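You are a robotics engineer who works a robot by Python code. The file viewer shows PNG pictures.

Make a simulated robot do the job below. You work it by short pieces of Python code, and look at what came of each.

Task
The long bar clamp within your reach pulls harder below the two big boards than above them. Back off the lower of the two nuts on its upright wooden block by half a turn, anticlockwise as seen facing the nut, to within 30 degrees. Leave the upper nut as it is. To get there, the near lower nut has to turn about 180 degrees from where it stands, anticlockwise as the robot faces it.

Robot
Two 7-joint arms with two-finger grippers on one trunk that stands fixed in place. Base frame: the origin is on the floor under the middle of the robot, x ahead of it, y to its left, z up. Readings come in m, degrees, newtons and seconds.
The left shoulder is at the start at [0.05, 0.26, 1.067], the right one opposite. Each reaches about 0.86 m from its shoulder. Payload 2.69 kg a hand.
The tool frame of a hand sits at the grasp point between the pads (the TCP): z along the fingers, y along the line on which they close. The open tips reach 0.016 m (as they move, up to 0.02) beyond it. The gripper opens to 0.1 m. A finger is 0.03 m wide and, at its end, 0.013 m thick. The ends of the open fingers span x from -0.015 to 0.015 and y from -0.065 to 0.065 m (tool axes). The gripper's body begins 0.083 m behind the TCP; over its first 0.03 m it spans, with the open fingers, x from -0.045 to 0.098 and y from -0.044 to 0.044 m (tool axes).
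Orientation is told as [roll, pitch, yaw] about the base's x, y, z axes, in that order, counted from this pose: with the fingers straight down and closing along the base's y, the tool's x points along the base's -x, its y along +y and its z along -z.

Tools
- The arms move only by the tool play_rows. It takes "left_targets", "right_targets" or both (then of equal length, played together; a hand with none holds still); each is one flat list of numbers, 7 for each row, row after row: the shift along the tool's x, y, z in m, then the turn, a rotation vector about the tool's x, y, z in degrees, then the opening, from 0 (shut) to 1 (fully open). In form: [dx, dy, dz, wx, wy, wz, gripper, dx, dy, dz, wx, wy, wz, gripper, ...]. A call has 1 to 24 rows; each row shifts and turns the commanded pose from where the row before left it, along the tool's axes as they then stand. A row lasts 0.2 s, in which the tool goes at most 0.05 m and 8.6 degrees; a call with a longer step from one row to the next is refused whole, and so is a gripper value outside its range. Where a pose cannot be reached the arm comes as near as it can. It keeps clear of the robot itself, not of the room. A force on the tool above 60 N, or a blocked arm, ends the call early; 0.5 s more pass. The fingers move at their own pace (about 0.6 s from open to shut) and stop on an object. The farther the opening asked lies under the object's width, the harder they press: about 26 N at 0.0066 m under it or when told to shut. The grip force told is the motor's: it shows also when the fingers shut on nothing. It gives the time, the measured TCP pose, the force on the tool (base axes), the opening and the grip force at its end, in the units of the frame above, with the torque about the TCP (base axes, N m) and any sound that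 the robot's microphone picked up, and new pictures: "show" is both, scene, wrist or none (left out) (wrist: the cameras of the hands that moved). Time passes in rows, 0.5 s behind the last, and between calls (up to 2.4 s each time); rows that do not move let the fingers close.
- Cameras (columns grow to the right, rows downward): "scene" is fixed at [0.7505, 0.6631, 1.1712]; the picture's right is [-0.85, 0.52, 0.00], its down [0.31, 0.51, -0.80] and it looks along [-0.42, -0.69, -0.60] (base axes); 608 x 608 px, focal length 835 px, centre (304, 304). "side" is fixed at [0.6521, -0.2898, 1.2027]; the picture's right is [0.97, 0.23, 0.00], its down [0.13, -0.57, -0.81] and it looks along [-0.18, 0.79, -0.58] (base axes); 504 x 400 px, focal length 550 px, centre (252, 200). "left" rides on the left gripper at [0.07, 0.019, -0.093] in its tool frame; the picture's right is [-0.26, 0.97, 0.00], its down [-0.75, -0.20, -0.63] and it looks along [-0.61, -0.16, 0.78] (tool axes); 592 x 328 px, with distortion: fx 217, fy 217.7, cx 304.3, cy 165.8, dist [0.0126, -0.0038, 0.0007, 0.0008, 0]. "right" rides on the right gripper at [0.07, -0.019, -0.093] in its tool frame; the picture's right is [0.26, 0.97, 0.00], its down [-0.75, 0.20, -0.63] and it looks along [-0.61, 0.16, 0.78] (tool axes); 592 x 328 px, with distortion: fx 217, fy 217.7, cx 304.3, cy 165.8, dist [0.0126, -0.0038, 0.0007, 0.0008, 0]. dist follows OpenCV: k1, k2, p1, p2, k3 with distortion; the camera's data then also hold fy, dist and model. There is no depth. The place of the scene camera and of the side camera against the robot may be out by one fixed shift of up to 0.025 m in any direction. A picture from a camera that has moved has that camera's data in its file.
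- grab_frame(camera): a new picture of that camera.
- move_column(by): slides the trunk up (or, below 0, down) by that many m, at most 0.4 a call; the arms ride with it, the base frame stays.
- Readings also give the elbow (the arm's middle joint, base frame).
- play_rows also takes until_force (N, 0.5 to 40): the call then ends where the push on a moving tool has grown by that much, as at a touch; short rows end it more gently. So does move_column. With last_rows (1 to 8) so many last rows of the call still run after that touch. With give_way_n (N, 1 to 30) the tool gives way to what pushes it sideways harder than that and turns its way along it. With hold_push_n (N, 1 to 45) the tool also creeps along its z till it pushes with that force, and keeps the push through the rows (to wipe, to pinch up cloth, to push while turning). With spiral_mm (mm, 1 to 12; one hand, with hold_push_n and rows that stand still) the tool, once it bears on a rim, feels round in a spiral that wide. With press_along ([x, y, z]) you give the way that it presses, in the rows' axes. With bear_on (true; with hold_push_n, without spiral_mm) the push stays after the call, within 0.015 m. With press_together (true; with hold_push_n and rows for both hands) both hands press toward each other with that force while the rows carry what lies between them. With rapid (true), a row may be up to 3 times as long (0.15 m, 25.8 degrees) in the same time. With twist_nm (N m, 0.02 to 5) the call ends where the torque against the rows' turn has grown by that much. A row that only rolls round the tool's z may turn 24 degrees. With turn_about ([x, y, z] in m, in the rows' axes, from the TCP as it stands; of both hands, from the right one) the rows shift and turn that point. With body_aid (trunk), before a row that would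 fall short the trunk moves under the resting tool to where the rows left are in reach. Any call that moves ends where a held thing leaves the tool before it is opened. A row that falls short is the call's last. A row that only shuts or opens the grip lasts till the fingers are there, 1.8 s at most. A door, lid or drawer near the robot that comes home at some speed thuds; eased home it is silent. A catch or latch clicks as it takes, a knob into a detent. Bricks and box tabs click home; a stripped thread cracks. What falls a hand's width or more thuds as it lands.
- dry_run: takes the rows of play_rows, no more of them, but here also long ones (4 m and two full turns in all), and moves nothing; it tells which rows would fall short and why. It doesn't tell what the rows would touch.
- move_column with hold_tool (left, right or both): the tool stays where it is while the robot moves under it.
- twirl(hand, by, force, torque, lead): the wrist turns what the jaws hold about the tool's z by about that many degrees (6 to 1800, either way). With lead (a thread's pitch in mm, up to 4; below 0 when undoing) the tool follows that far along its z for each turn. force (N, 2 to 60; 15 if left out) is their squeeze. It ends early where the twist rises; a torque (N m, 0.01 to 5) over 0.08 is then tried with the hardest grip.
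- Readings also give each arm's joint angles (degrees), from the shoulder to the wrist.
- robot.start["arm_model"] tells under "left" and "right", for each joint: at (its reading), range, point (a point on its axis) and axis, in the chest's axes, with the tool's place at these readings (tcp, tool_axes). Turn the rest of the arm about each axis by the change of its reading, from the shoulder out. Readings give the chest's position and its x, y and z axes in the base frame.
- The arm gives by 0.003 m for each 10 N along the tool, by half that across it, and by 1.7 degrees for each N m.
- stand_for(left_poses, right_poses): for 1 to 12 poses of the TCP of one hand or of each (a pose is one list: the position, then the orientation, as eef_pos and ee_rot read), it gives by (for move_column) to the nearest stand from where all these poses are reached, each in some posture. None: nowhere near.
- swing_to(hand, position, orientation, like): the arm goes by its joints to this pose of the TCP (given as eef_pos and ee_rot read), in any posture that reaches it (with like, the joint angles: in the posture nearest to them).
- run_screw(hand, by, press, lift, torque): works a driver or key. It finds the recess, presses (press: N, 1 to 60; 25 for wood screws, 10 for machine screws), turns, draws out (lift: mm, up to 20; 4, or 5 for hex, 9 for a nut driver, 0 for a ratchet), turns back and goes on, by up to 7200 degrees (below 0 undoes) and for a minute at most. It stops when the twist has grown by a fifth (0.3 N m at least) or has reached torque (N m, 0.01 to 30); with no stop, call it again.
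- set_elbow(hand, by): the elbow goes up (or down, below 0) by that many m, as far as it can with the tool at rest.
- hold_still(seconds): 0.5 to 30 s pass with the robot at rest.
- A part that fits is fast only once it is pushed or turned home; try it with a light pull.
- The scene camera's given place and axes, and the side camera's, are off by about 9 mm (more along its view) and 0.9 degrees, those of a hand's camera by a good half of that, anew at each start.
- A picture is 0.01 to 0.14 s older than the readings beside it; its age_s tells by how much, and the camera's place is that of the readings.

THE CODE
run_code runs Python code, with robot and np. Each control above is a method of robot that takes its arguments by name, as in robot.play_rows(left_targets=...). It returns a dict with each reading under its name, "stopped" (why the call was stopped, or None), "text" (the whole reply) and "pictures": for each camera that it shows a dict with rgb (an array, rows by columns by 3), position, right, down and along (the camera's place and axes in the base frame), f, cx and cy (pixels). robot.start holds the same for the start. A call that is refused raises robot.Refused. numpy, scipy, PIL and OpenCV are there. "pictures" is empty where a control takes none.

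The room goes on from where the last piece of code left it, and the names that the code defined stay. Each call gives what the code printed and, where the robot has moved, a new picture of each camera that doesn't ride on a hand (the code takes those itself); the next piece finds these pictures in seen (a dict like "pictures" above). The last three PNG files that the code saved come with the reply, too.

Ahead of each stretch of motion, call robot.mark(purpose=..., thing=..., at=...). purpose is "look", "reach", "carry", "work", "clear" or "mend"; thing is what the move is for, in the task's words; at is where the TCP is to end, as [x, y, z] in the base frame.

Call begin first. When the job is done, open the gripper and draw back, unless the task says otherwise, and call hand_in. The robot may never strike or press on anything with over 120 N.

Request:
begin()

```text
The code runs in /workdir/runs/start0.
time: 0.0
left_eef_pos: [0.4668, 0.4016, 0.9029]
left_ee_rot: [0.0, 0.0, 0.0]
left_contact_force: [0.5, 0.1, -0.7]
left_ft_torque: [-0.03, 0.01, 0.0]
left_opening: 0.1002
left_grasp_force: 0.1
left_joint angles: [56.4, 59.9, -38.3, 101.5, 77.3, -113.8, 31.4]
left_elbow: [0.2062, 0.5382, 0.981]
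right_eef_pos: [0.5189, -0.0124, 0.86]
right_ee_rot: [0.0, 0.1, -0.1]
right_contact_force: [0.5, 0.6, 0.0]
right_ft_torque: [0.02, -0.01, -0.01]
right_opening: 0.1001
right_grasp_force: 0.1
right_joint angles: [73.8, 7.5, -67.1, 78.3, 69.3, -106.1, 64.6]
right_elbow: [0.369, -0.2829, 0.9808]
trunk travel left (down, up): [-0.125, 0.198]
chest position: [0.0005, -0.0004, 1.0675]
chest axes: [[1.0, 0.0, 0.0], [0.0, 1.0, 0.0], [0.0, 0.0, 1.0]]
at 0 s; pictures: scene, side
```

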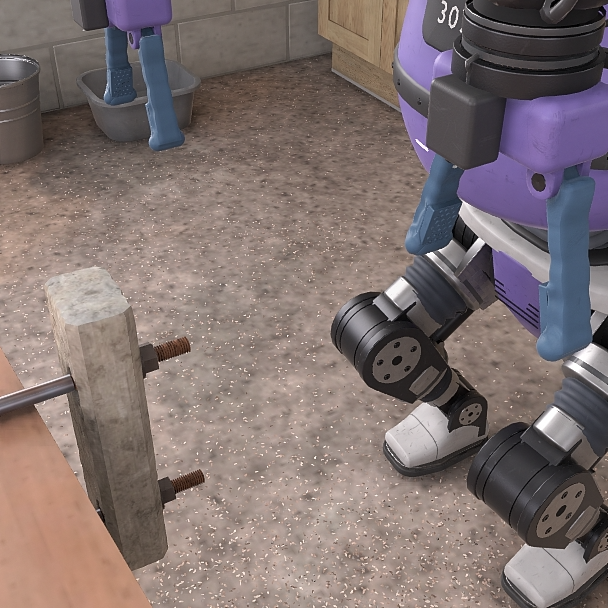

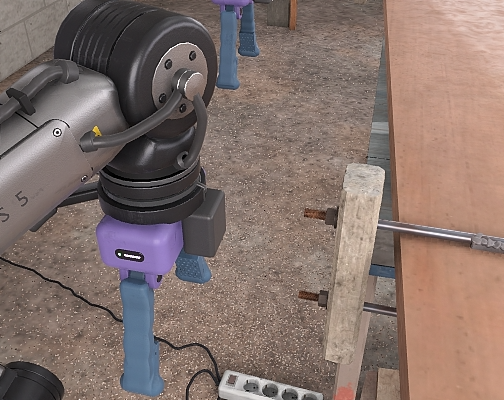

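```python
from PIL import Image
import json
print(robot.start.keys())
for k,v in robot.start.items():
    if k not in('pictures','text'): print(k,v)
P=robot.start['pictures']
for n,p in P.items():
    print(n,{k:v for k,v in p.items() if k!='rgb'})
def crop(rgb,box,s,name):
    im=Image.fromarray(np.asarray(rgb).astype('uint8')).crop(box)
    im=im.resize((int(im.width*s),int(im.height*s)),Image.BICUBIC); im.save(name)
crop(P['scene']['rgb'],(110,310,230,530),5,'a.png')
crop(P['side']['rgb'],(280,180,400,330),7,'b.png')
fl=robot.grab_frame(camera='left'); fr=robot.grab_frame(camera='right')
print(fl.keys())
im=np.vstack([fl['pictures']['left']['rgb'],fr['pictures']['right']['rgb']])
crop(im,(0,0,592,656),1.7,'c.png')
```

```text
dict_keys(['stopped', 'text', 'time', 'left_eef_pos', 'left_ee_rot', 'left_contact_force', 'left_ft_torque', 'left_opening', 'left_grasp_force', 'left_joint angles', 'left_elbow', 'right_eef_pos', 'right_ee_rot', 'right_contact_force', 'right_ft_torque', 'right_opening', 'right_grasp_force', 'right_joint angles', 'right_elbow', 'trunk travel left (down, up)', 'chest position', 'chest axes', 'pictures', 'arm_model'])
stopped None
time 0.0
left_eef_pos [0.4668, 0.4016, 0.9029]
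left_ee_rot [0.0, 0.0, 0.0]
left_contact_force [0.5, 0.1, -0.7]
left_ft_torque [-0.03, 0.01, 0.0]
left_opening 0.1002
left_grasp_force 0.1
left_joint angles [56.4, 59.9, -38.3, 101.5, 77.3, -113.8, 31.4]
left_elbow [0.2062, 0.5382, 0.981]
right_eef_pos [0.5189, -0.0124, 0.86]
right_ee_rot [0.0, 0.1, -0.1]
right_contact_force [0.5, 0.6, 0.0]
right_ft_torque [0.02, -0.01, -0.01]
right_opening 0.1001
right_grasp_force 0.1
right_joint angles [73.8, 7.5, -67.1, 78.3, 69.3, -106.1, 64.6]
right_elbow [0.369, -0.2829, 0.9808]
trunk travel left (down, up) [-0.125, 0.198]
chest position [0.0005, -0.0004, 1.0675]
chest axes [[1.0, 0.0, 0.0], [0.0, 1.0, 0.0], [0.0, 0.0, 1.0]]
arm_model {'left': {'at': [56.37, 59.87, -38.32, 101.46, 77.26, -113.84, 31.45], 'range': [[-66.0, 170.0], [-23.0, 147.0], [-147.0, 147.0], [2.0, 144.0], [-164.0, 164.0], [-115.0, 115.0], [-172.0, 172.0]], 'point': [[0.05, 0.1914, 0.0], [0.05, 0.26, 0.0], [0.0914, 0.3456, -0.0275], [0.2055, 0.5392, -0.0846], [0.2971, 0.5061, -0.0473], [0.467, 0.4023, 0.0407], [0.467, 0.4023, -0.0143]], 'axis': [[0.0, -1.0, 0.0], [0.5539, 0.0, 0.8326], [-0.4179, -0.8649, 0.278], [0.2215, -0.3937, -0.8921], [-0.7805, 0.4769, -0.4043], [-0.5214, -0.8533, 0.0], [0.0, 0.0, 1.0]], 'slides': [False, False, False, False, False, False, False], 'tcp': [0.467, 0.4023, -0.1643], 'tool_axes': [[-1.0, -0.0003, 0.0], [-0.0003, 1.0, 0.0], [0.0, 0.0, -1.0]]}, 'right': {'at': [73.83, 7.48, -67.13, 78.27, 69.29, -106.06, 64.56], 'range': [[-66.0, 170.0], [-23.0, 147.0], [-147.0, 147.0], [2.0, 144.0], [-164.0, 164.0], [-115.0, 115.0], [-172.0, 172.0]], 'point': [[0.05, -0.1914, 0.0], [0.05, -0.26, 0.0], [0.1443, -0.2729, -0.0273], [0.3687, -0.2847, -0.0843], [0.4287, -0.2021, -0.0628], [0.5184, -0.0132, -0.0026], [0.5184, -0.0132, -0.0576]], 'axis':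 [[0.0, -1.0, 0.0], [-0.2785, 0.0, -0.9604], [0.9523, -0.1301, -0.2762], [0.2081, -0.3853, 0.899], [0.4123, 0.868, 0.2766], [0.9032, -0.4291, 0.0003], [0.0003, -0.0002, -1.0]], 'slides': [False, False, False, False, False, False, False], 'tcp': [0.5184, -0.0132, -0.2076], 'tool_axes': [[-1.0, -0.0006, -0.0003], [-0.0006, 1.0, -0.0002], [0.0003, -0.0002, -1.0]]}}
scene {'position': array([0.7505, 0.6631, 1.1712]), 'right': array([-0.8524,  0.5229,  0.    ]), 'down': array([ 0.3112,  0.5073, -0.8036]), 'along': array([-0.4202, -0.685 , -0.5952]), 'f': 835.2, 'cx': 304.0, 'cy': 304.0, 'age_s': 0.029}
right {'position': array([ 0.4481, -0.0305,  0.9508]), 'right': array([-0.2582,  0.9661, -0.0017]), 'down': array([0.7501, 0.2016, 0.6298]), 'along': array([ 0.6089,  0.1614, -0.7767]), 'f': 217.0, 'cx': 304.3, 'cy': 165.8, 'fy': 217.7, 'dist': array([ 0.0126, -0.0038,  0.0007,  0.0008,  0.    ]), 'model': 'radial', 'age_s': 0.043}
left {'position': array([0.3979, 0.4209, 0.9948]), 'right': array([2.573e-01, 9.664e-01, 5.000e-04]), 'down': array([ 0.751 , -0.2003,  0.6291]), 'along': array([ 0.608 , -0.1615, -0.7773]), 'f': 217.0, 'cx': 304.3, 'cy': 165.8, 'fy': 217.7, 'dist': array([ 0.0126, -0.0038,  0.0007,  0.0008,  0.    ]), 'model': 'radial', 'age_s': 0.031}
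side {'position': array([ 0.6521, -0.2898,  1.2027]), 'right': array([0.9741, 0.226 , 0.    ]), 'down': array([ 0.1316, -0.5674, -0.8129]), 'along': array([-0.1837,  0.7919, -0.5824]), 'f': 549.5, 'cx': 252.0, 'cy': 200.0, 'age_s': 0.043}
dict_keys(['stopped', 'text', 'taken', 'pictures'])
at 2 s; pictures: a.png, b.png, c.png
```

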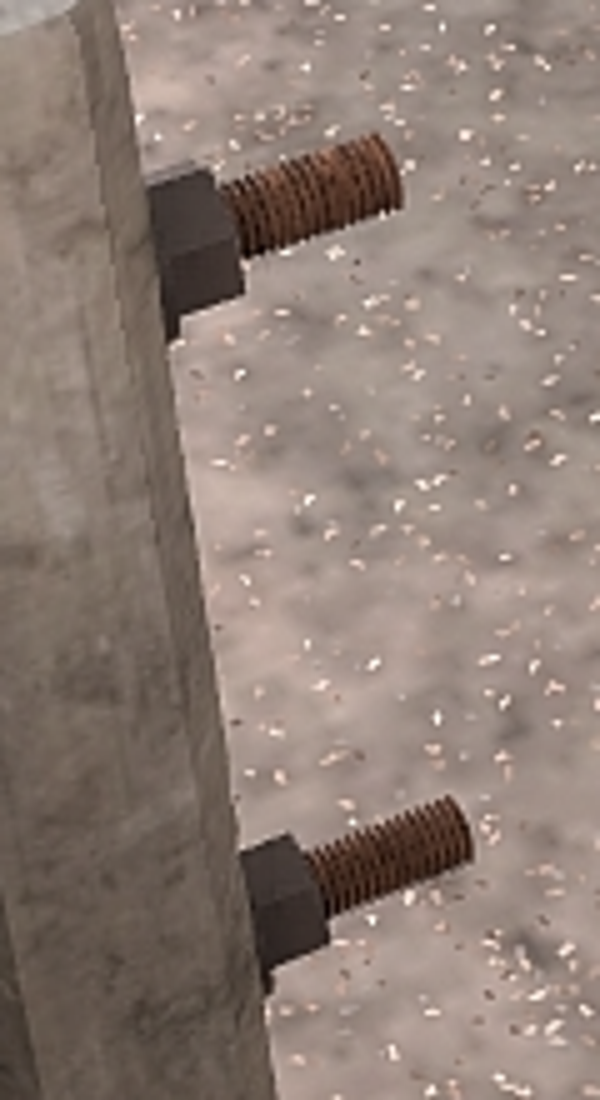

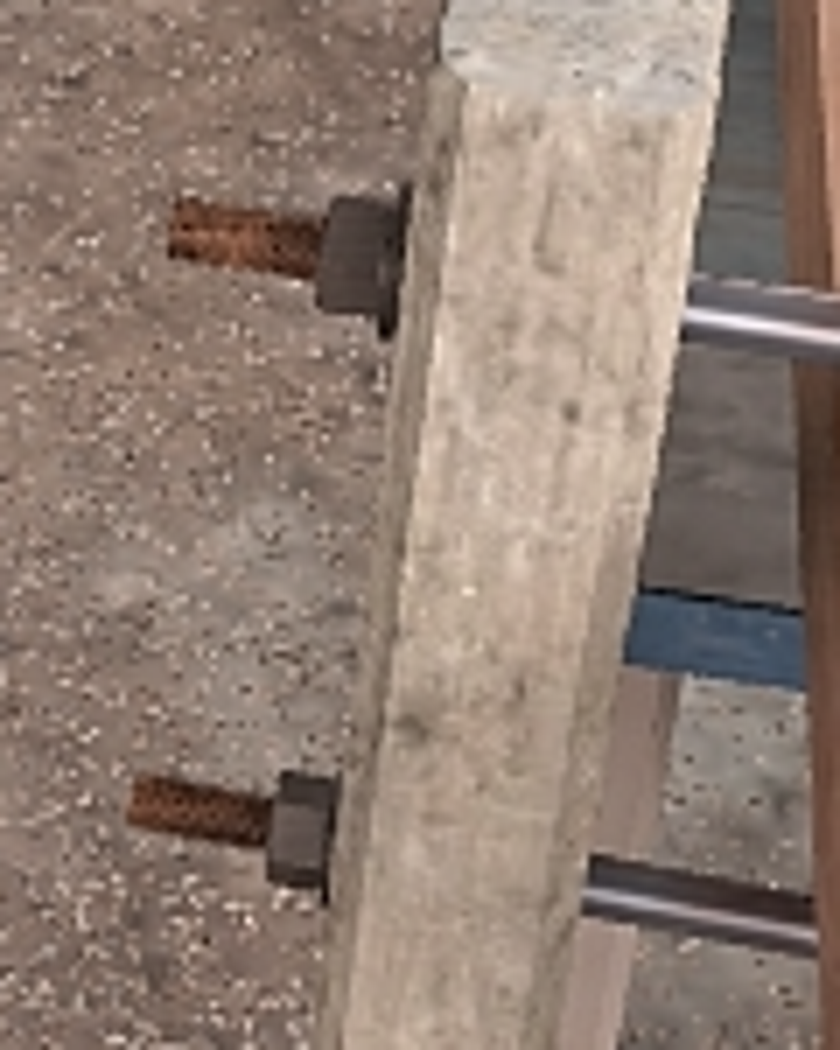

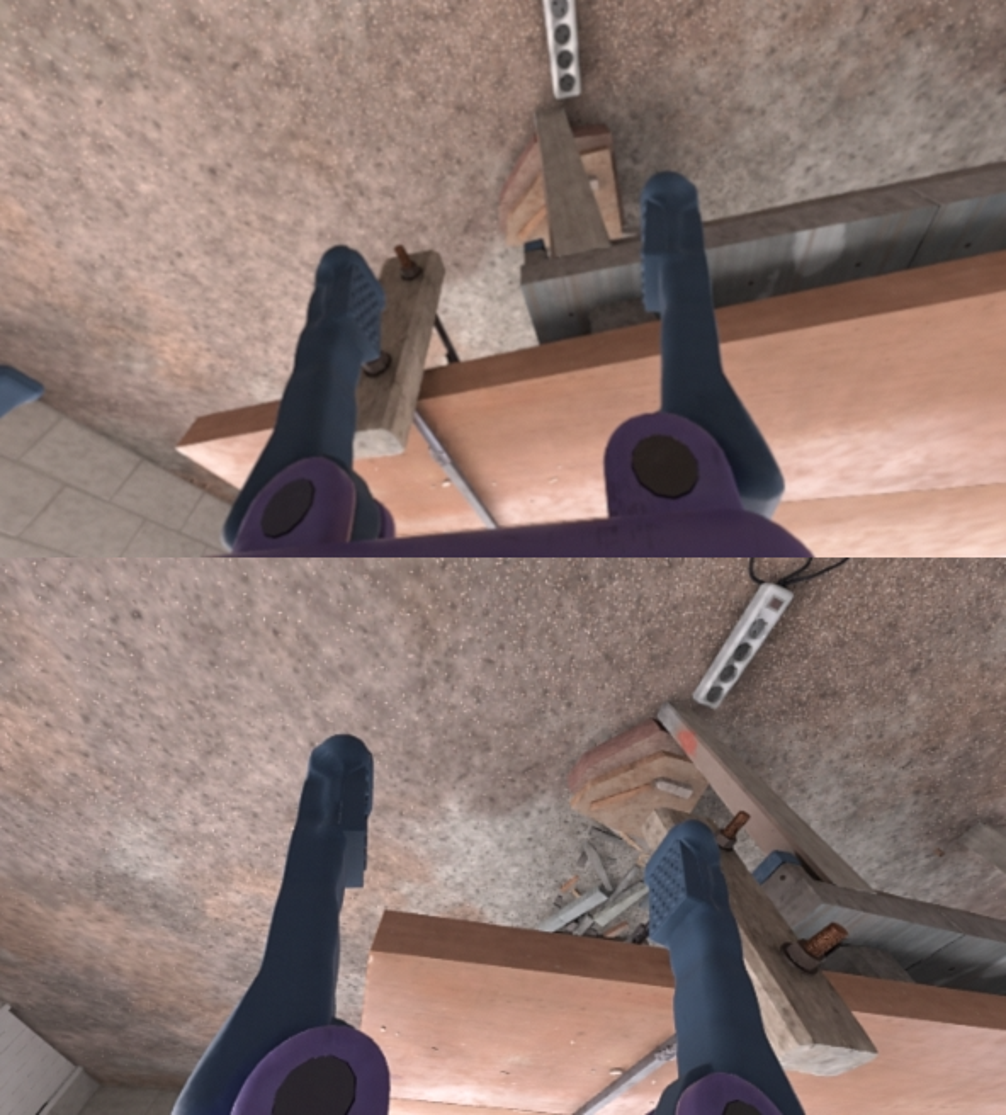

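```python
import cv2
from scipy.spatial.transform import Rotation as Rot
def ray(p,uv):
    u,v=uv
    if 'dist' in p:
        K=np.array([[p['f'],0,p['cx']],[0,p['fy'],p['cy']],[0,0,1]])
        x,y=cv2.undistortPoints(np.array([[[u,v]]],float),K,np.array(p['dist'])).ravel()
    else:
        x,y=(u-p['cx'])/p['f'],(v-p['cy'])/p['f']
    d=x*np.array(p['right'])+y*np.array(p['down'])+np.array(p['along'])
    return np.array(p['position']),d/np.linalg.norm(d)
def proj(p,X):
    d=np.array(X)-p['position']; c=np.array([d@p['right'],d@p['down'],d@p['along']])
    if 'dist' in p:
        K=np.array([[p['f'],0,p['cx']],[0,p['fy'],p['cy']],[0,0,1]])
        return cv2.projectPoints(c.reshape(1,3),np.zeros(3),np.zeros(3),K,np.array(p['dist']))[0].ravel()
    return np.array([p['cx']+p['f']*c[0]/c[2],p['cy']+p['f']*c[1]/c[2]])
def tri(rs):
    A=np.zeros((3,3));b=np.zeros(3)
    for o,d in rs:
        M=np.eye(3)-np.outer(d,d);A+=M;b+=M@o
    X=np.linalg.solve(A,b)
    return X,[round(float(np.linalg.norm(np.cross(X-o,d))),4) for o,d in rs]
pts={'utip':((188,344.2),(304.6,212.6)),'unut':((155.6,354.8),(326.1,215.7)),'ltip':((202.2,475.6),(298.9,294.4)),'lnut':((172.4,486.4),(318.9,297.6))}
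for k,(a,b) in pts.items():
    print(k,tri([ray(P['scene'],np.array(a)-.5),ray(P['side'],np.array(b)-.5)]))
L0=fl['pictures']['left'];R0=fr['pictures']['right']
crop(L0['rgb'],(190,130,290,280),7,'a.png')
crop(R0['rgb'],(400,130,530,320),6,'b.png')
crop(P['side']['rgb'],(0,0,504,400),2.2,'c.png')
```

```text
utip (array([0.58972612, 0.24115435, 0.80622303]), [0.004, 0.004])
unut (array([0.6145972 , 0.24042928, 0.80667345]), [0.0051, 0.0051])
ltip (array([0.58927363, 0.2384375 , 0.67064314]), [0.0046, 0.0046])
lnut (array([0.6152784 , 0.23733453, 0.67202712]), [0.0057, 0.0057])
at 2 s; pictures: a.png, b.png, c.png
```

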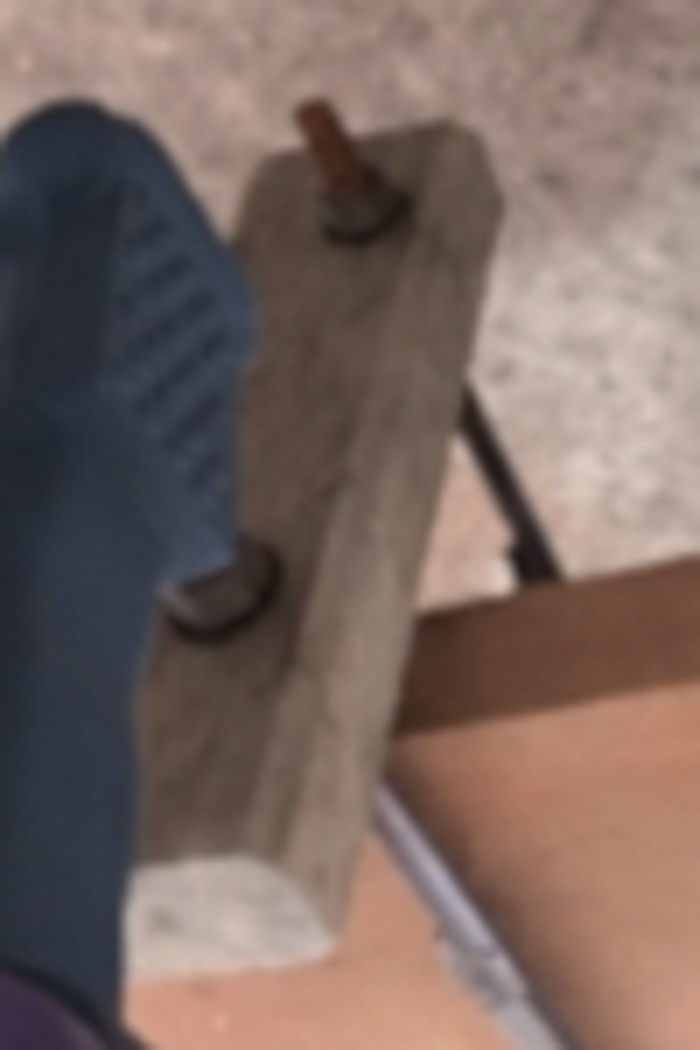

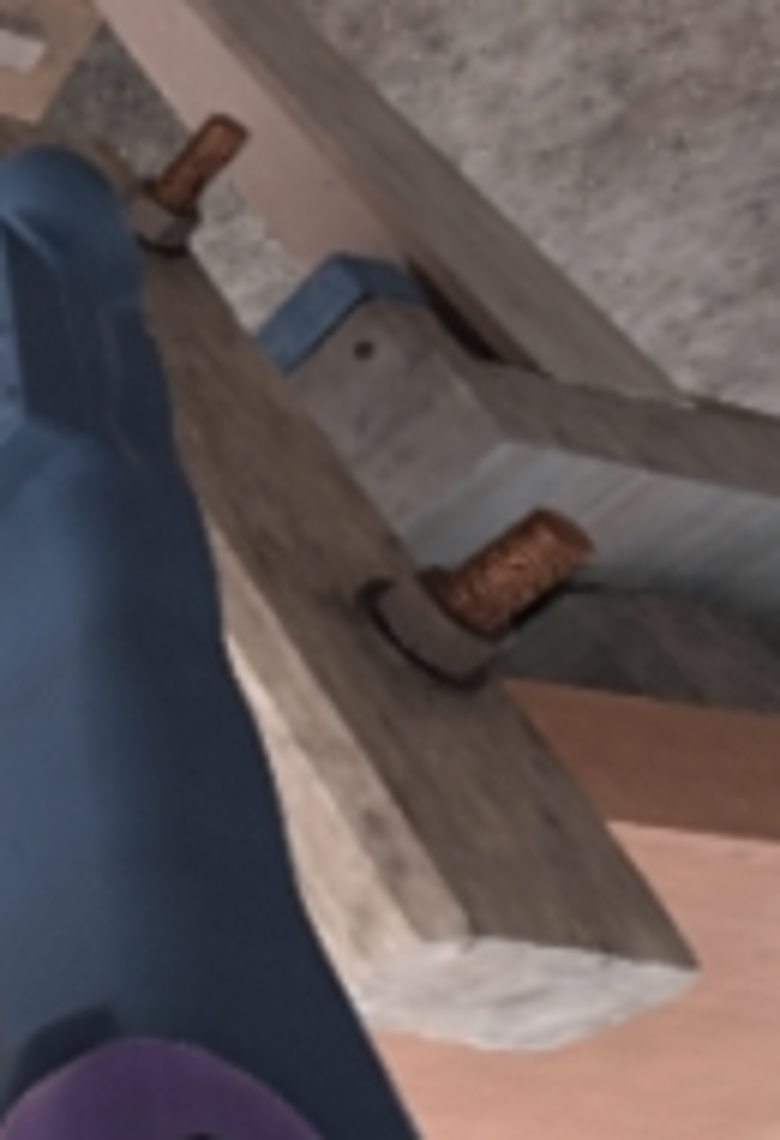

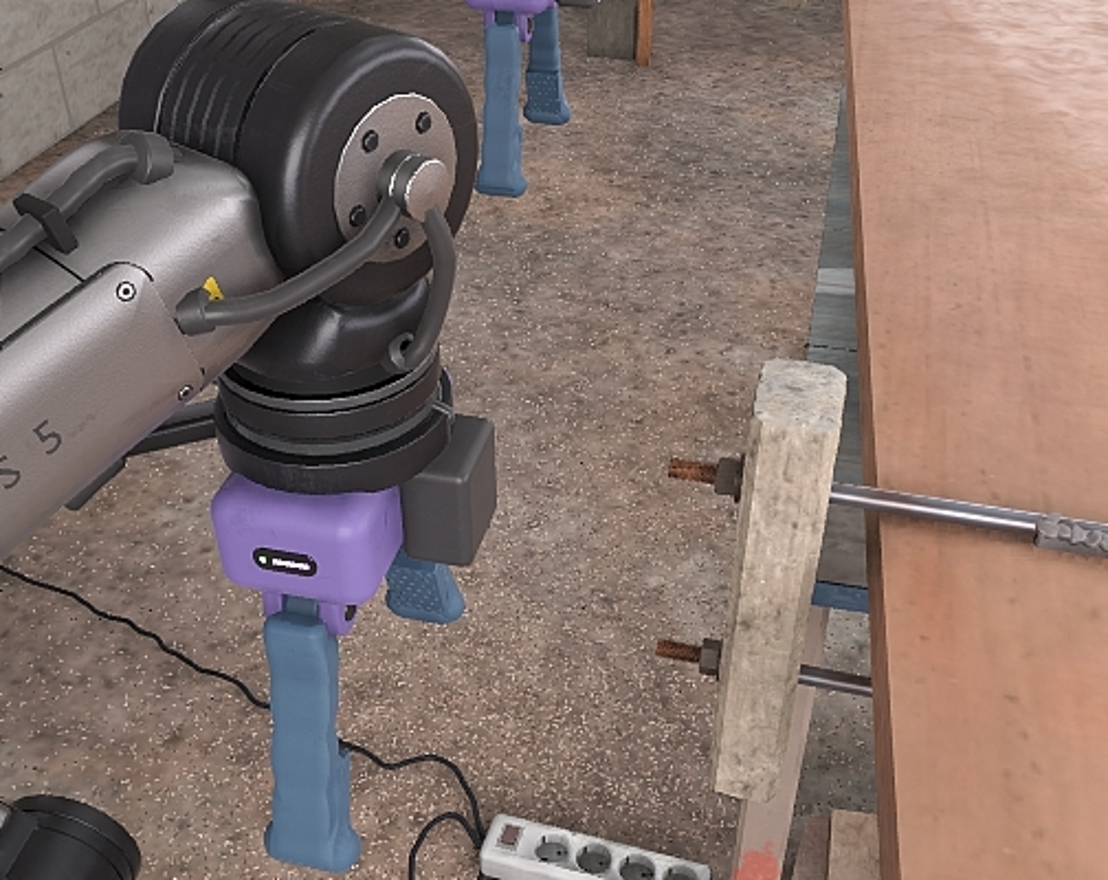

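```python
def c2(pt,org,s): return np.array(pt)/s+np.array(org)-.5
obs={'ltip':[(L0,c2((312,110),(190,130),7)),(R0,c2((228,128),(400,130),6))],
     'lnut':[(L0,c2((352,187),(190,130),7)),(R0,c2((172,200),(400,130),6))]}
for k,o in obs.items():
    print(k,tri([ray(p,uv) for p,uv in o]))
    a,b=pts[k]
    print(' all',tri([ray(p,uv) for p,uv in o]+[ray(P['scene'],np.array(a)-.5),ray(P['side'],np.array(b)-.5)]))
# where do the fingertips project in the fixed cams
for n in('scene','side'):
    im=np.ascontiguousarray(P[n]['rgb']).astype('uint8'); im=cv2.resize(im,None,fx=2,fy=2,interpolation=cv2.INTER_CUBIC)
    for h in('left','right'):
        t=np.array(robot.start[h+'_eef_pos'])
        for sy in(-1,1):
            for yy in(.052,.065):
                for xx in(-.015,.015):
                    uv=proj(P[n],t+[xx,sy*yy,-.016]); cv2.circle(im,tuple(int(round(x)) for x in (uv+.5)*2),2,(255,255,0),-1)
    Image.fromarray(im).save(n+'.png')
def Rof(rpy): return Rot.from_euler('xyz',rpy,degrees=True).as_matrix()@np.diag([-1,1,-1.])
def rpyof(R): return Rot.from_matrix(R@np.diag([-1,1,-1.])).as_euler('xyz',degrees=True)
print(Rof([0,-90,0]))
```

```text
ltip (array([0.58781973, 0.23445072, 0.65368756]), [0.0044, 0.0044])
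 all (array([0.58659923, 0.23585351, 0.66250353]), [0.0078, 0.0064, 0.0053, 0.0094])
lnut (array([0.61342103, 0.23398423, 0.6545967 ]), [0.0042, 0.0042])
 all (array([0.61236724, 0.23506175, 0.66338182]), [0.0083, 0.0058, 0.006, 0.0105])
[[-2.22044605e-16  0.00000000e+00  1.00000000e+00]
 [ 0.00000000e+00  1.00000000e+00  0.00000000e+00]
 [-1.00000000e+00  0.00000000e+00 -2.22044605e-16]]
at 2 s; pictures: scene.png, side.png
```

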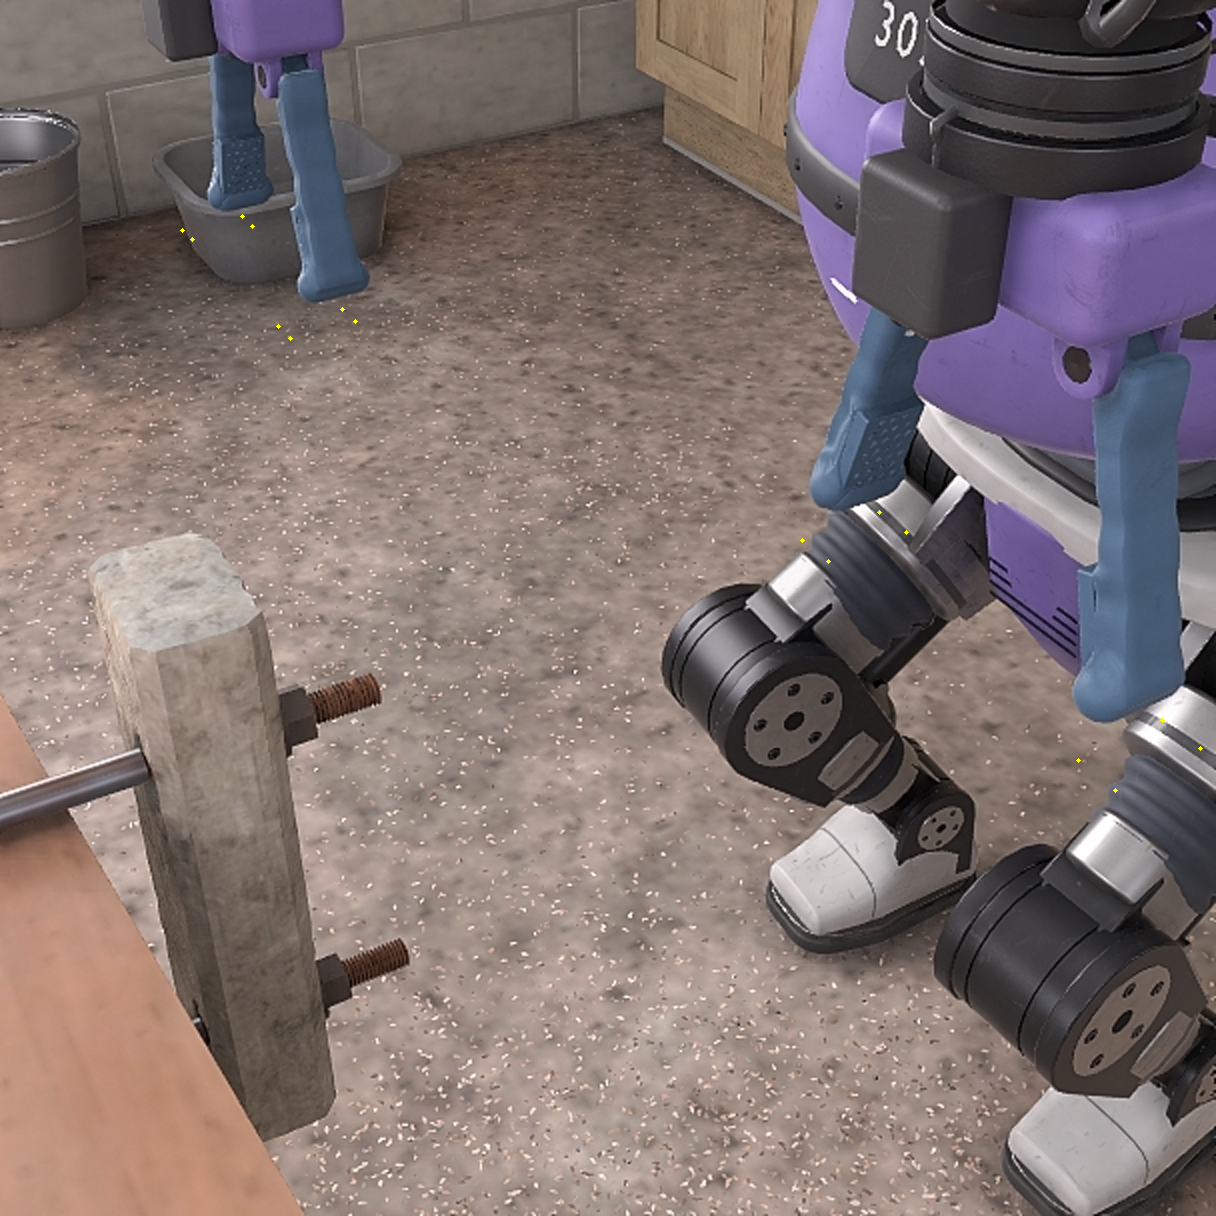

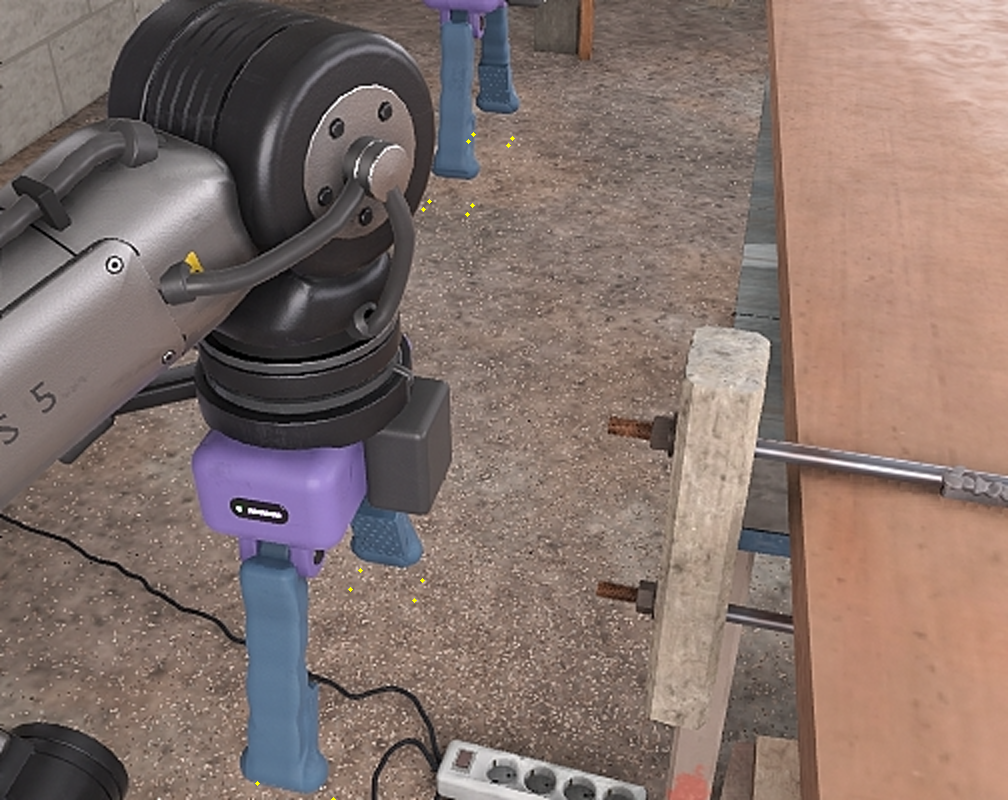

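```python
def avg(cam,n=8):
    fs=[robot.grab_frame(camera=cam)['pictures'][cam] for _ in range(n)]
    p=dict(fs[-1]); p['rgb']=np.mean([f['rgb'] for f in fs],0); return p
S0=avg('scene',5); D0=avg('side',5)
def plane(p,a,b):
    n=np.cross(ray(p,a)[1],ray(p,b)[1]); return n/np.linalg.norm(n)
n1=plane(S0,(187.5,343.7),(0,404.5)); n2=plane(D0,(304.1,212.1),(470,239))
d=np.cross(n1,n2); d/=np.linalg.norm(d); print(d)
for n in(n1,n2):
    d=np.cross(n,[0,0,1]); print(d/np.linalg.norm(d))
# board edge
for p,a,b in[(D0,(385.5,0),(409,399)),(S0,(0,349),(151,607)),(R0,np.array((372,951-557.6))/1.7,np.array((1005,1028-557.6))/1.7),(L0,np.array((180,447))/1.7,np.array((1005,282))/1.7)]:
    d=np.cross(plane(p,a,b),[0,0,1]); print('edge',d/np.linalg.norm(d))
def crop2(rgb,box,s,name,g=0.6):
    a=np.asarray(rgb,float)[box[1]:box[3],box[0]:box[2]]
    a=cv2.resize(a,None,fx=s,fy=s,interpolation=cv2.INTER_CUBIC)
    a=(np.clip(a/255,0,1)**g*255).astype('uint8'); Image.fromarray(a).save(name); return a
crop2(S0['rgb'],(150,460,215,515),14,'a.png');crop2(D0['rgb'],(292,280,340,316),20,'b.png');
```

```text
[ 0.99887167 -0.04726924  0.0045837 ]
[-0.99861169  0.05267534  0.        ]
[-0.99915118  0.0411937   0.        ]
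edge [-0.04923525  0.99878721  0.        ]
edge [ 0.03741944 -0.99929965  0.        ]
edge [ 0.05436426 -0.99852117  0.        ]
edge [ 0.054377   -0.99852048  0.        ]
at 5 s; pictures: a.png, b.png
```

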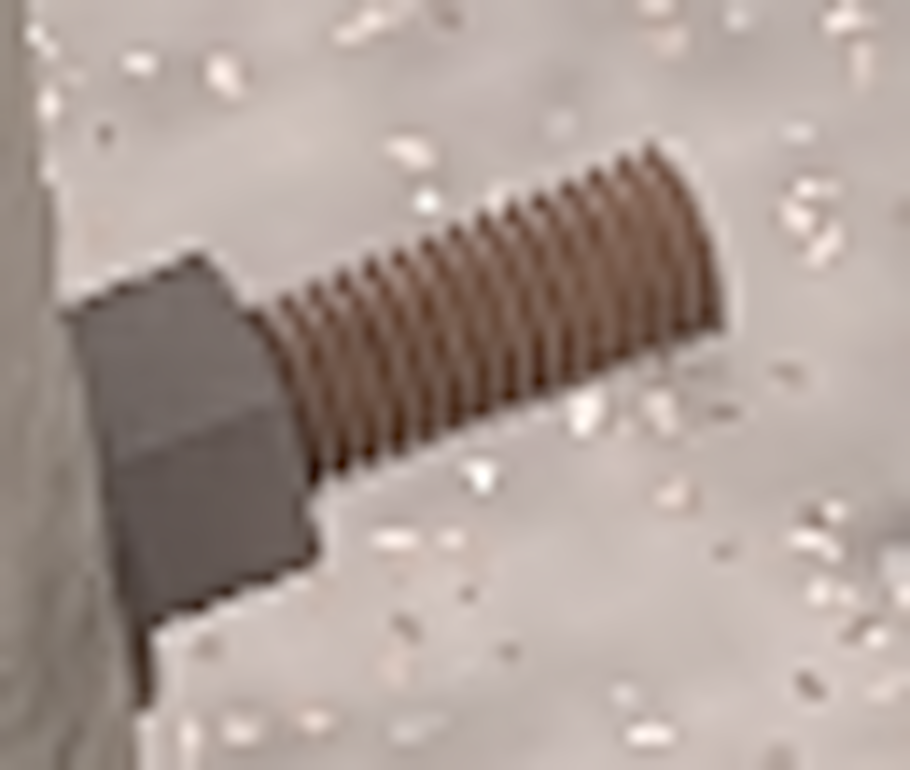

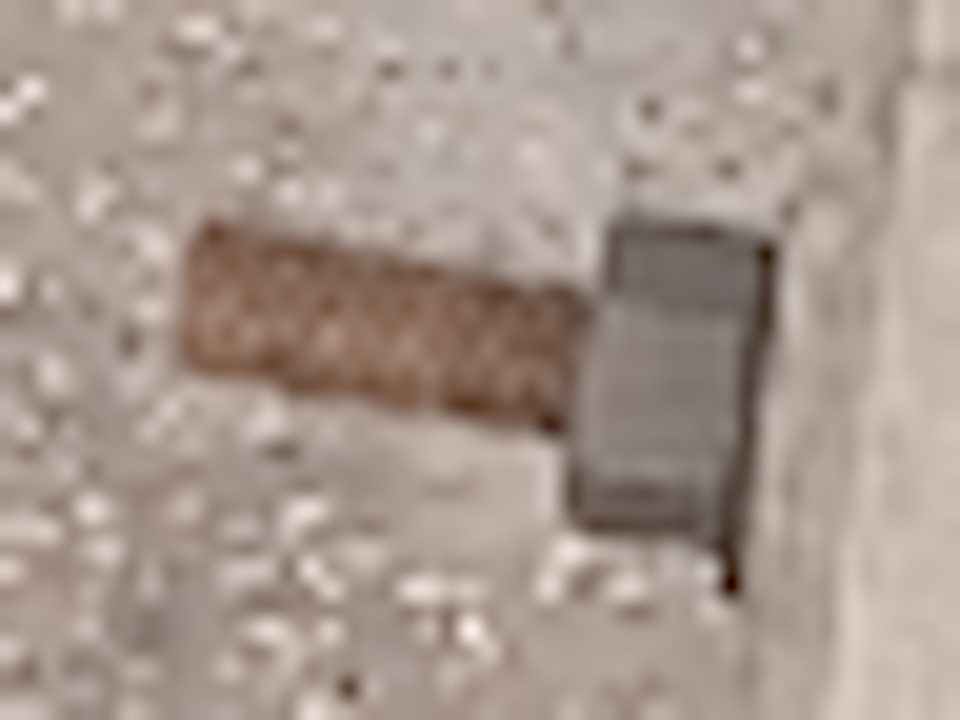

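```python
from scipy.optimize import least_squares
sc=lambda pt:c2(pt,(150,460),14); sd=lambda pt:c2(pt,(292,280),20)
n1=plane(S0,sc((287,398)),sc((688,236))); n2=plane(D0,sd((194,295)),sd((577,363)))
d=np.cross(n1,n2); d/=np.linalg.norm(d); print('lower axis',d)
ax=np.array([np.cos(np.radians(-2.7)),np.sin(np.radians(-2.7)),0])
e1=np.array([0,0,-1.]); e2=np.cross(ax,e1)   # tool x, y at roll 0
def hexv(C,r,ph): return [C+r*(np.cos(np.radians(ph+60*k))*e1+np.sin(np.radians(ph+60*k))*e2) for k in range(6)]
C=np.array([0.6153,0.2373,0.672])
for p,o in[(S0,[sc(q) for q in[(200,255),(275,402),(318,558)]]),(D0,[sd(q) for q in[(615,215),(600,297),(570,460),(570,525)]])]:
    best=[]
    for ph0 in range(0,60,10):
        def f(x):
            V=np.array([proj(p,v) for v in hexv(C,x[0],x[1])])+x[2:4]
            W=np.array(hexv(C,x[0],x[1])); vis=np.argsort(np.linalg.norm(W-p['position'],axis=1))[:len(o)]
            V=V[vis]; V=V[np.argsort(V[:,1])]
            return (V-np.array(o)).ravel()
        r=least_squares(f,[0.011,ph0,0,0],x_scale=[.001,5,1,1]); best.append((r.cost,r.x))
    print(sorted(best,key=lambda b:b[0])[0])
AM=robot.start['arm_model']['left']
def fk(q,chest=np.array([0.0005,-0.0004,1.0675])):
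    R=np.eye(3);t=np.zeros(3);Pn=[]
    for i in range(7):
        p=np.array(AM['point'][i]);a=np.array(AM['axis'][i]);a/=np.linalg.norm(a)
        Pn.append(R@p+t+chest)
        Ri=Rot.from_rotvec(a*np.radians(q[i]-AM['at'][i])).as_matrix()
        t=R@(p-Ri@p)+t;R=R@Ri
    return R@np.array(AM['tcp'])+t+chest,R@np.array(AM['tool_axes']).T,Pn
def ikstep(q,p,R):
    q0=np.array(q,float)
    def f(q):
        a,b,_=fk(q); return np.r_[(a-p)*1000,Rot.from_matrix(R.T@b).as_rotvec(degrees=True)*5,(q-q0)*0.02]
    return least_squares(f,q0).x
def Rroll(a): return np.c_[e1,e2,ax]@Rot.from_euler('z',a,degrees=True).as_matrix()
N=np.array([0.613,0.234,0.655])
p0=np.array(robot.start['left_eef_pos']);Ra=Rof([0,0,0])
for roll in(0,60,90,120):
    q=np.array(AM['at']);p1=N-0.07*ax;Rb=Rroll(roll)
    rv=Rot.from_matrix(Ra.T@Rb).as_rotvec()
    for s in np.linspace(0,1,20): q=ikstep(q,p0+(p1-p0)*s,Ra@Rot.from_rotvec(rv*s).as_matrix())
    print(roll,q.round(0),fk(q)[2][3].round(3))
    q=ikstep(q,N,Rb)
    q2=ikstep(q,N,Rroll(roll-10)); print('   ',q.round(0),(q2-q).round(1))
```

```text
lower axis [-0.99951342  0.0289411  -0.01163302]
(np.float64(0.10240947069203185), array([1.01777320e-02, 2.00205695e+01, 1.91517861e+00, 2.74065672e-02]))
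(np.float64(0.1048985024095064), array([1.04457207e-02, 7.90874443e+01, 6.85505867e+00, 2.46151246e+00]))
0 [  5.  29. -41.  86. -91. -37. 123.] [0.089 0.409 0.775]
    [ 15.  24. -43.  73. -93. -33. 127.] [ 0.1  0.1 -0.2 -0.   0.2 -0.1 10. ]
60 [ 25.  40. -75.  86. -72. -57.  67.] [0.168 0.456 0.829]
    [ 32.  33. -75.  73. -72. -50.  71.] [-0.6 -0.1  1.1 -0.  -0.6  0.5  9.8]
90 [ 35.  41. -90.  86. -66. -64.  40.] [0.201 0.46  0.852]
    [ 40.  34. -89.  73. -64. -57.  44.] [-0.8 -0.   1.4 -0.  -0.7  0.6  9.7]
120 [  45.   40. -106.   86.  -58.  -71.   14.] [0.236 0.455 0.877]
    [  49.   33. -104.   73.  -56.  -63.   18.] [-0.9  0.2  1.6 -0.  -0.9  0.7  9.5]
at 5 s; pictures: none, as the robot has not moved
```

```python
def rows_from(poses,p,R):
    out=[]
    for pp,RR,g in poses:
        out+=list(R.T@(pp-p))+list(Rot.from_matrix(R.T@RR).as_rotvec(degrees=True))+[g]; p,R=pp,RR
    return [float(x) for x in out]
def ease(n,k=3):
    w=np.ones(n)
    for i in range(k): w[i]=w[-1-i]=(i+1)/(k+1)
    return np.cumsum(w)/w.sum()
def approach(roll,n,k=3):
    p1=N-0.047*ax; pc=N-0.125*ax; Rb=Rroll(roll)
    rv=Rot.from_matrix(Ra.T@Rb).as_rotvec()
    if roll>0 and rv[2]<0: rv=rv*(1-2*np.pi/np.linalg.norm(rv))
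    return [((1-s)**2*p0+2*s*(1-s)*pc+s*s*p1,Ra@Rot.from_rotvec(rv*s).as_matrix(),1-0.58*s) for s in ease(n,k)]
for roll in(20,80,140,200):
    ps=approach(roll,14,0)+[(N-0.011*ax,Rroll(roll),.42)]+[(N-0.011*ax,Rroll(roll-a),.42) for a in(30,60,90,120,150,170,180,190,200)]
    r=robot.dry_run(left_targets=rows_from(ps,p0,Ra)); print(roll,r['text'],'\n')
print(r.keys())
```

```text
20 left hand would fall short: row 18, 19, 20, 21, 22, 23, 24 (row 18: joint 7 at its end (1 is at the shoulder); short by 0.0 m and 23.0 degrees; another posture of the arm reaches the last pose; with body_aid the robot looks for a place from which the rows are in reach) 

80 left hand would fall short: row 20, 21, 22, 23, 24 (row 20: joint 7 at its end (1 is at the shoulder); short by 0.001 m and 23.0 degrees; another posture of the arm reaches the last pose; with body_aid the robot looks for a place from which the rows are in reach) 

140 left hand would fall short: row 23, 24 (row 23: joint 7 at its end (1 is at the shoulder); short by 0.001 m and 3.0 degrees; another posture of the arm reaches the last pose; with body_aid the robot looks for a place from which the rows are in reach) 

200 every row is in reach 

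dict_keys(['stopped', 'text', 'every row is in reach', 'pictures'])
at 8 s; pictures: scene, side
```

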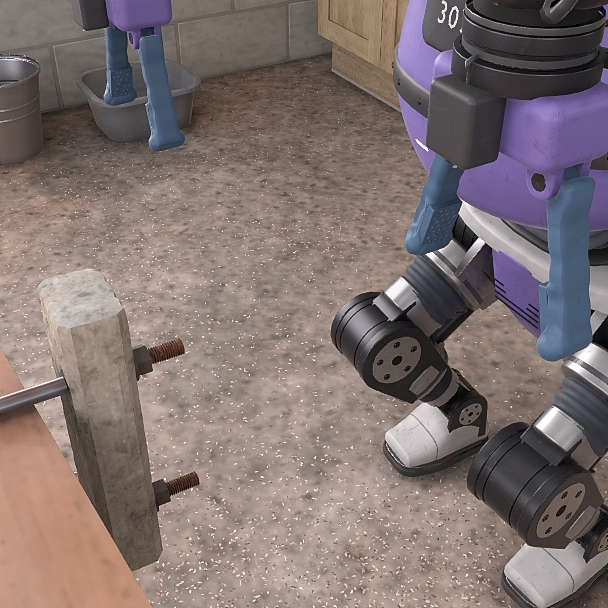

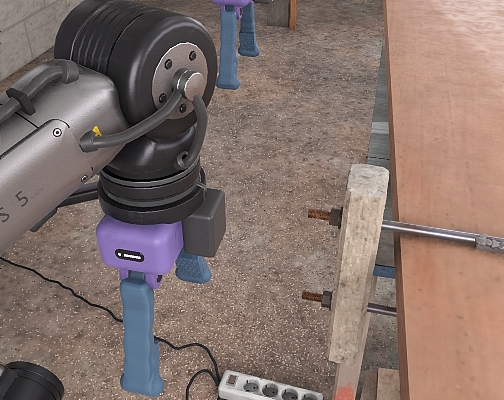

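```python
def track(ref,img,box,m=25):
    g=lambda a:cv2.cvtColor(np.asarray(a).astype('uint8'),cv2.COLOR_RGB2GRAY).astype('float32')
    T=g(ref)[box[1]:box[3],box[0]:box[2]]; x0=max(box[0]-m,0);y0=max(box[1]-m,0)
    I=g(img)[y0:box[3]+m,x0:box[2]+m]
    c=cv2.matchTemplate(I,T,cv2.TM_CCOEFF_NORMED); _,mx,_,(x,y)=cv2.minMaxLoc(c)
    def sub(a,b,d): return 0.5*(a-d)/(a-2*b+d)
    dx=sub(c[y,x-1],c[y,x],c[y,x+1]) if 0<x<c.shape[1]-1 else 0
    dy=sub(c[y-1,x],c[y,x],c[y+1,x]) if 0<y<c.shape[0]-1 else 0
    return round(float(x+dx+x0-box[0]),2),round(float(y+dy+y0-box[1]),2),round(mx,2)
print('seen',track(P['scene']['rgb'],seen['scene']['rgb'],(58,280,120,380)),track(P['side']['rgb'],seen['side']['rgb'],(346,170,376,240)))
for i in range(12):
    a=robot.grab_frame(camera='scene');b=robot.grab_frame(camera='side')
    print(a['text'][:60].replace('\n',' '),track(P['scene']['rgb'],a['pictures']['scene']['rgb'],(58,280,120,380)),track(P['scene']['rgb'],a['pictures']['scene']['rgb'],(115,470,155,555)),track(P['side']['rgb'],b['pictures']['side']['rgb'],(346,170,376,240)))
Image.fromarray(np.hstack([P['scene']['rgb'][250:600,0:260],a['pictures']['scene']['rgb'][250:600,0:260]])).resize((1300,875),Image.BICUBIC).save('a.png')
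Image.fromarray(np.hstack([P['side']['rgb'][140:400,280:504],b['pictures']['side']['rgb'][140:400,280:504]])).resize((1344,780),Image.BICUBIC).save('b.png')
```

```text
seen (-6.9, 2.16, 0.98) (4.18, 0.75, 0.86)
taken (-8.95, 2.89, 0.97) (-13.05, -22.05, 0.69) (5.69, 0.85, 0.86)
taken (-9.09, 2.96, 0.98) (-13.06, -22.0, 0.69) (5.8, 0.86, 0.9)
taken (-9.28, 3.01, 0.97) (-14.11, -23.79, 0.69) (5.93, 0.9, 0.94)
taken (-9.56, 3.05, 0.96) (-14.14, -23.78, 0.69) (6.01, 0.92, 0.95)
taken (-9.82, 3.08, 0.97) (-14.16, -23.74, 0.69) (6.05, 0.94, 0.95)
taken (-9.95, 3.15, 0.97) (-14.2, -23.69, 0.69) (6.26, 0.99, 0.89)
taken (-10.08, 3.2, 0.97) (-14.85, -25.0, 0.69) (6.29, 0.99, 0.88)
taken (-10.3, 3.25, 0.96) (-14.88, -25.0, 0.69) (6.57, 0.91, 0.84)
taken (-10.72, 3.43, 0.95) (-14.93, -25.0, 0.68) (6.81, 0.95, 0.92)
taken (-11.08, 3.53, 0.95) (-14.95, -25.0, 0.68) (6.91, 0.97, 0.95)
taken (-11.22, 3.59, 0.95) (-14.98, -25.0, 0.67) (7.0, 1.0, 0.96)
taken (-11.52, 3.76, 0.95) (-15.02, -25.0, 0.66) (7.12, 1.03, 0.94)
at 13 s; pictures: a.png, b.png
```

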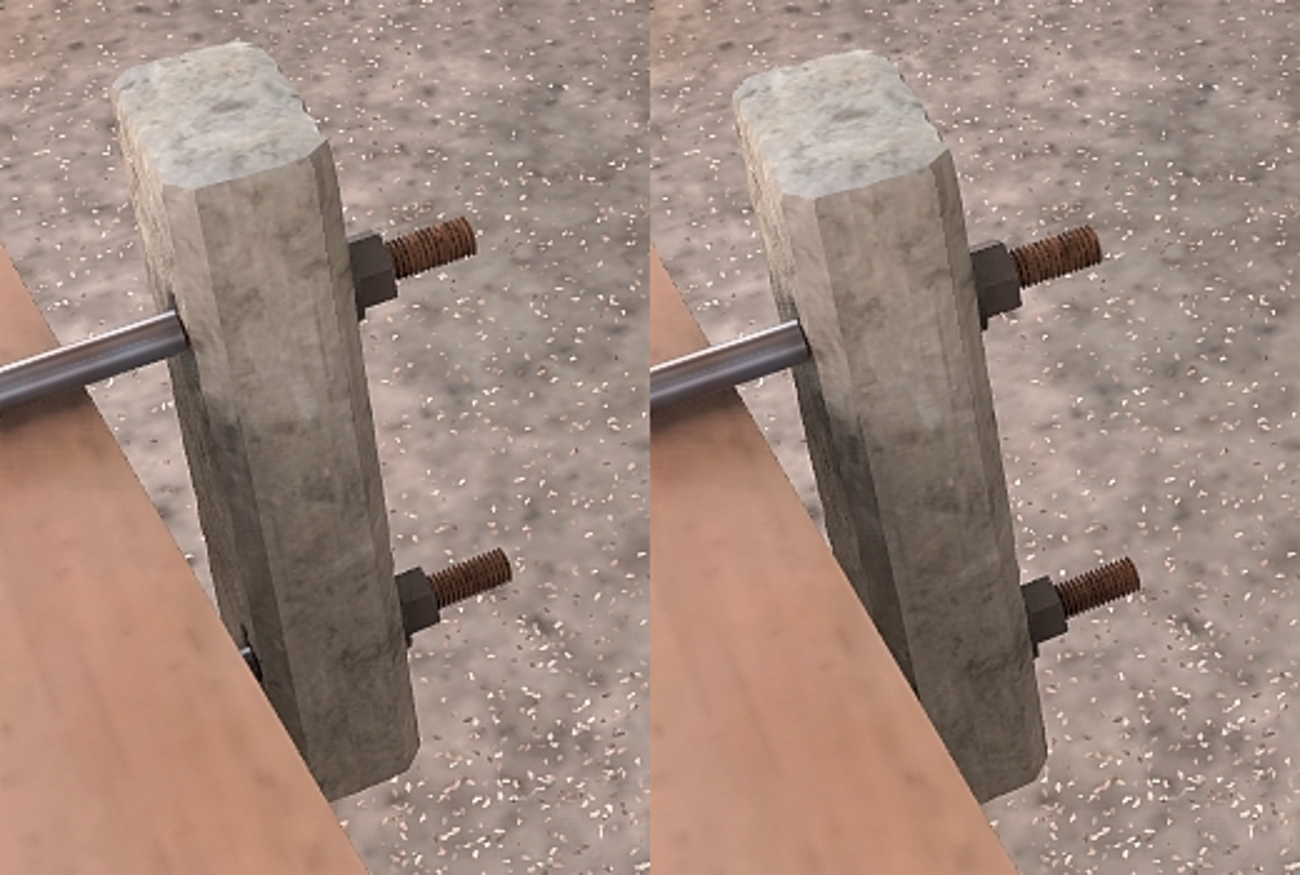

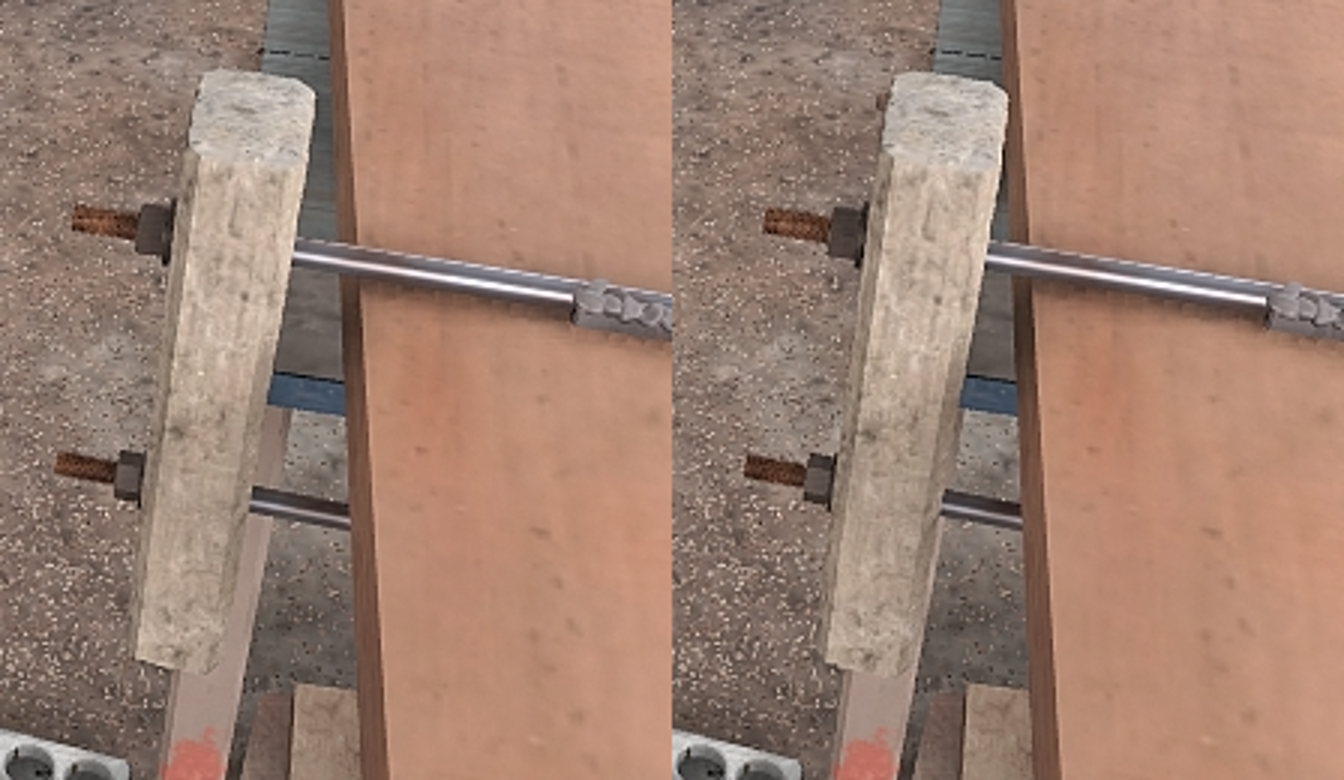

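```python
N=np.array([0.613,0.234,0.655])+0.010*ax
ps=approach(200,24,1)
q=np.array(AM['at'])
for i,(pp,RR,g) in enumerate(ps):
    q=ikstep(q,pp,RR); Pn=fk(q)[2]
    if i%2: print(i,pp.round(3),'z',RR[:,2].round(2),'wrist',Pn[5].round(2),'elbow',Pn[3].round(2),q.round(0))
rw=np.array(rows_from(ps,p0,Ra)).reshape(-1,7); print(np.linalg.norm(rw[:,:3],axis=1).max(),np.linalg.norm(rw[:,3:6],axis=1).max())
```

```text
1 [0.471 0.381 0.872] z [-0.01  0.16 -0.99] wrist [0.47 0.35 1.07] elbow [0.22 0.52 0.97] [  57.   56.  -46.  104.   68. -116.   27.]
3 [0.477 0.356 0.833] z [ 0.01  0.36 -0.93] wrist [0.47 0.28 1.02] elbow [0.25 0.5  0.96] [  59.   50.  -57.  105.   56. -117.   21.]
5 [0.484 0.333 0.799] z [ 0.08  0.54 -0.84] wrist [0.47 0.22 0.97] elbow [0.27 0.47 0.95] [  60.   44.  -68.  104.   45. -118.   14.]
7 [0.492 0.313 0.768] z [ 0.18  0.68 -0.71] wrist [0.46 0.17 0.91] elbow [0.29 0.45 0.94] [  61.   38.  -80.  102.   34. -118.    8.]
9 [0.501 0.295 0.74 ] z [ 0.31  0.76 -0.57] wrist [0.44 0.14 0.86] elbow [0.31 0.42 0.93] [  62.   33.  -91.   98.   24. -117.    1.]
11 [0.51  0.279 0.717] z [ 0.46  0.78 -0.42] wrist [0.42 0.12 0.8 ] elbow [0.32 0.4  0.93] [  63.   28. -102.   94.   16. -116.   -6.]
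13 [0.52  0.266 0.697] z [ 0.61  0.75 -0.27] wrist [0.4  0.11 0.75] elbow [0.33 0.37 0.92] [  64.   24. -113.   90.    9. -113.  -12.]
15 [0.53  0.255 0.681] z [ 0.75  0.65 -0.15] wrist [0.38 0.12 0.71] elbow [0.33 0.36 0.92] [  65.   20. -123.   86.    2. -109.  -19.]
17 [0.541 0.247 0.669] z [ 0.86  0.5  -0.05] wrist [0.36 0.14 0.68] elbow [0.34 0.35 0.93] [  66.   18. -132.   83.   -4. -105.  -25.]
19 [0.553 0.241 0.661] z [0.95 0.32 0.  ] wrist [0.36 0.18 0.66] elbow [0.34 0.34 0.93] [  68.   17. -142.   82.  -11. -100.  -31.]
21 [0.566 0.237 0.656] z [0.99 0.11 0.02] wrist [0.36 0.21 0.65] elbow [0.35 0.34 0.95] [  71.   16. -151.   81.  -17.  -94.  -35.]
23 [0.576 0.236 0.655] z [ 1.   -0.05  0.  ] wrist [0.37 0.25 0.65] elbow [0.35 0.34 0.96] [  74.   15. -158.   80.  -22.  -89.  -38.]
0.024817591177382234 8.521672711372782
at 13 s; pictures: none, as the robot has not moved
```

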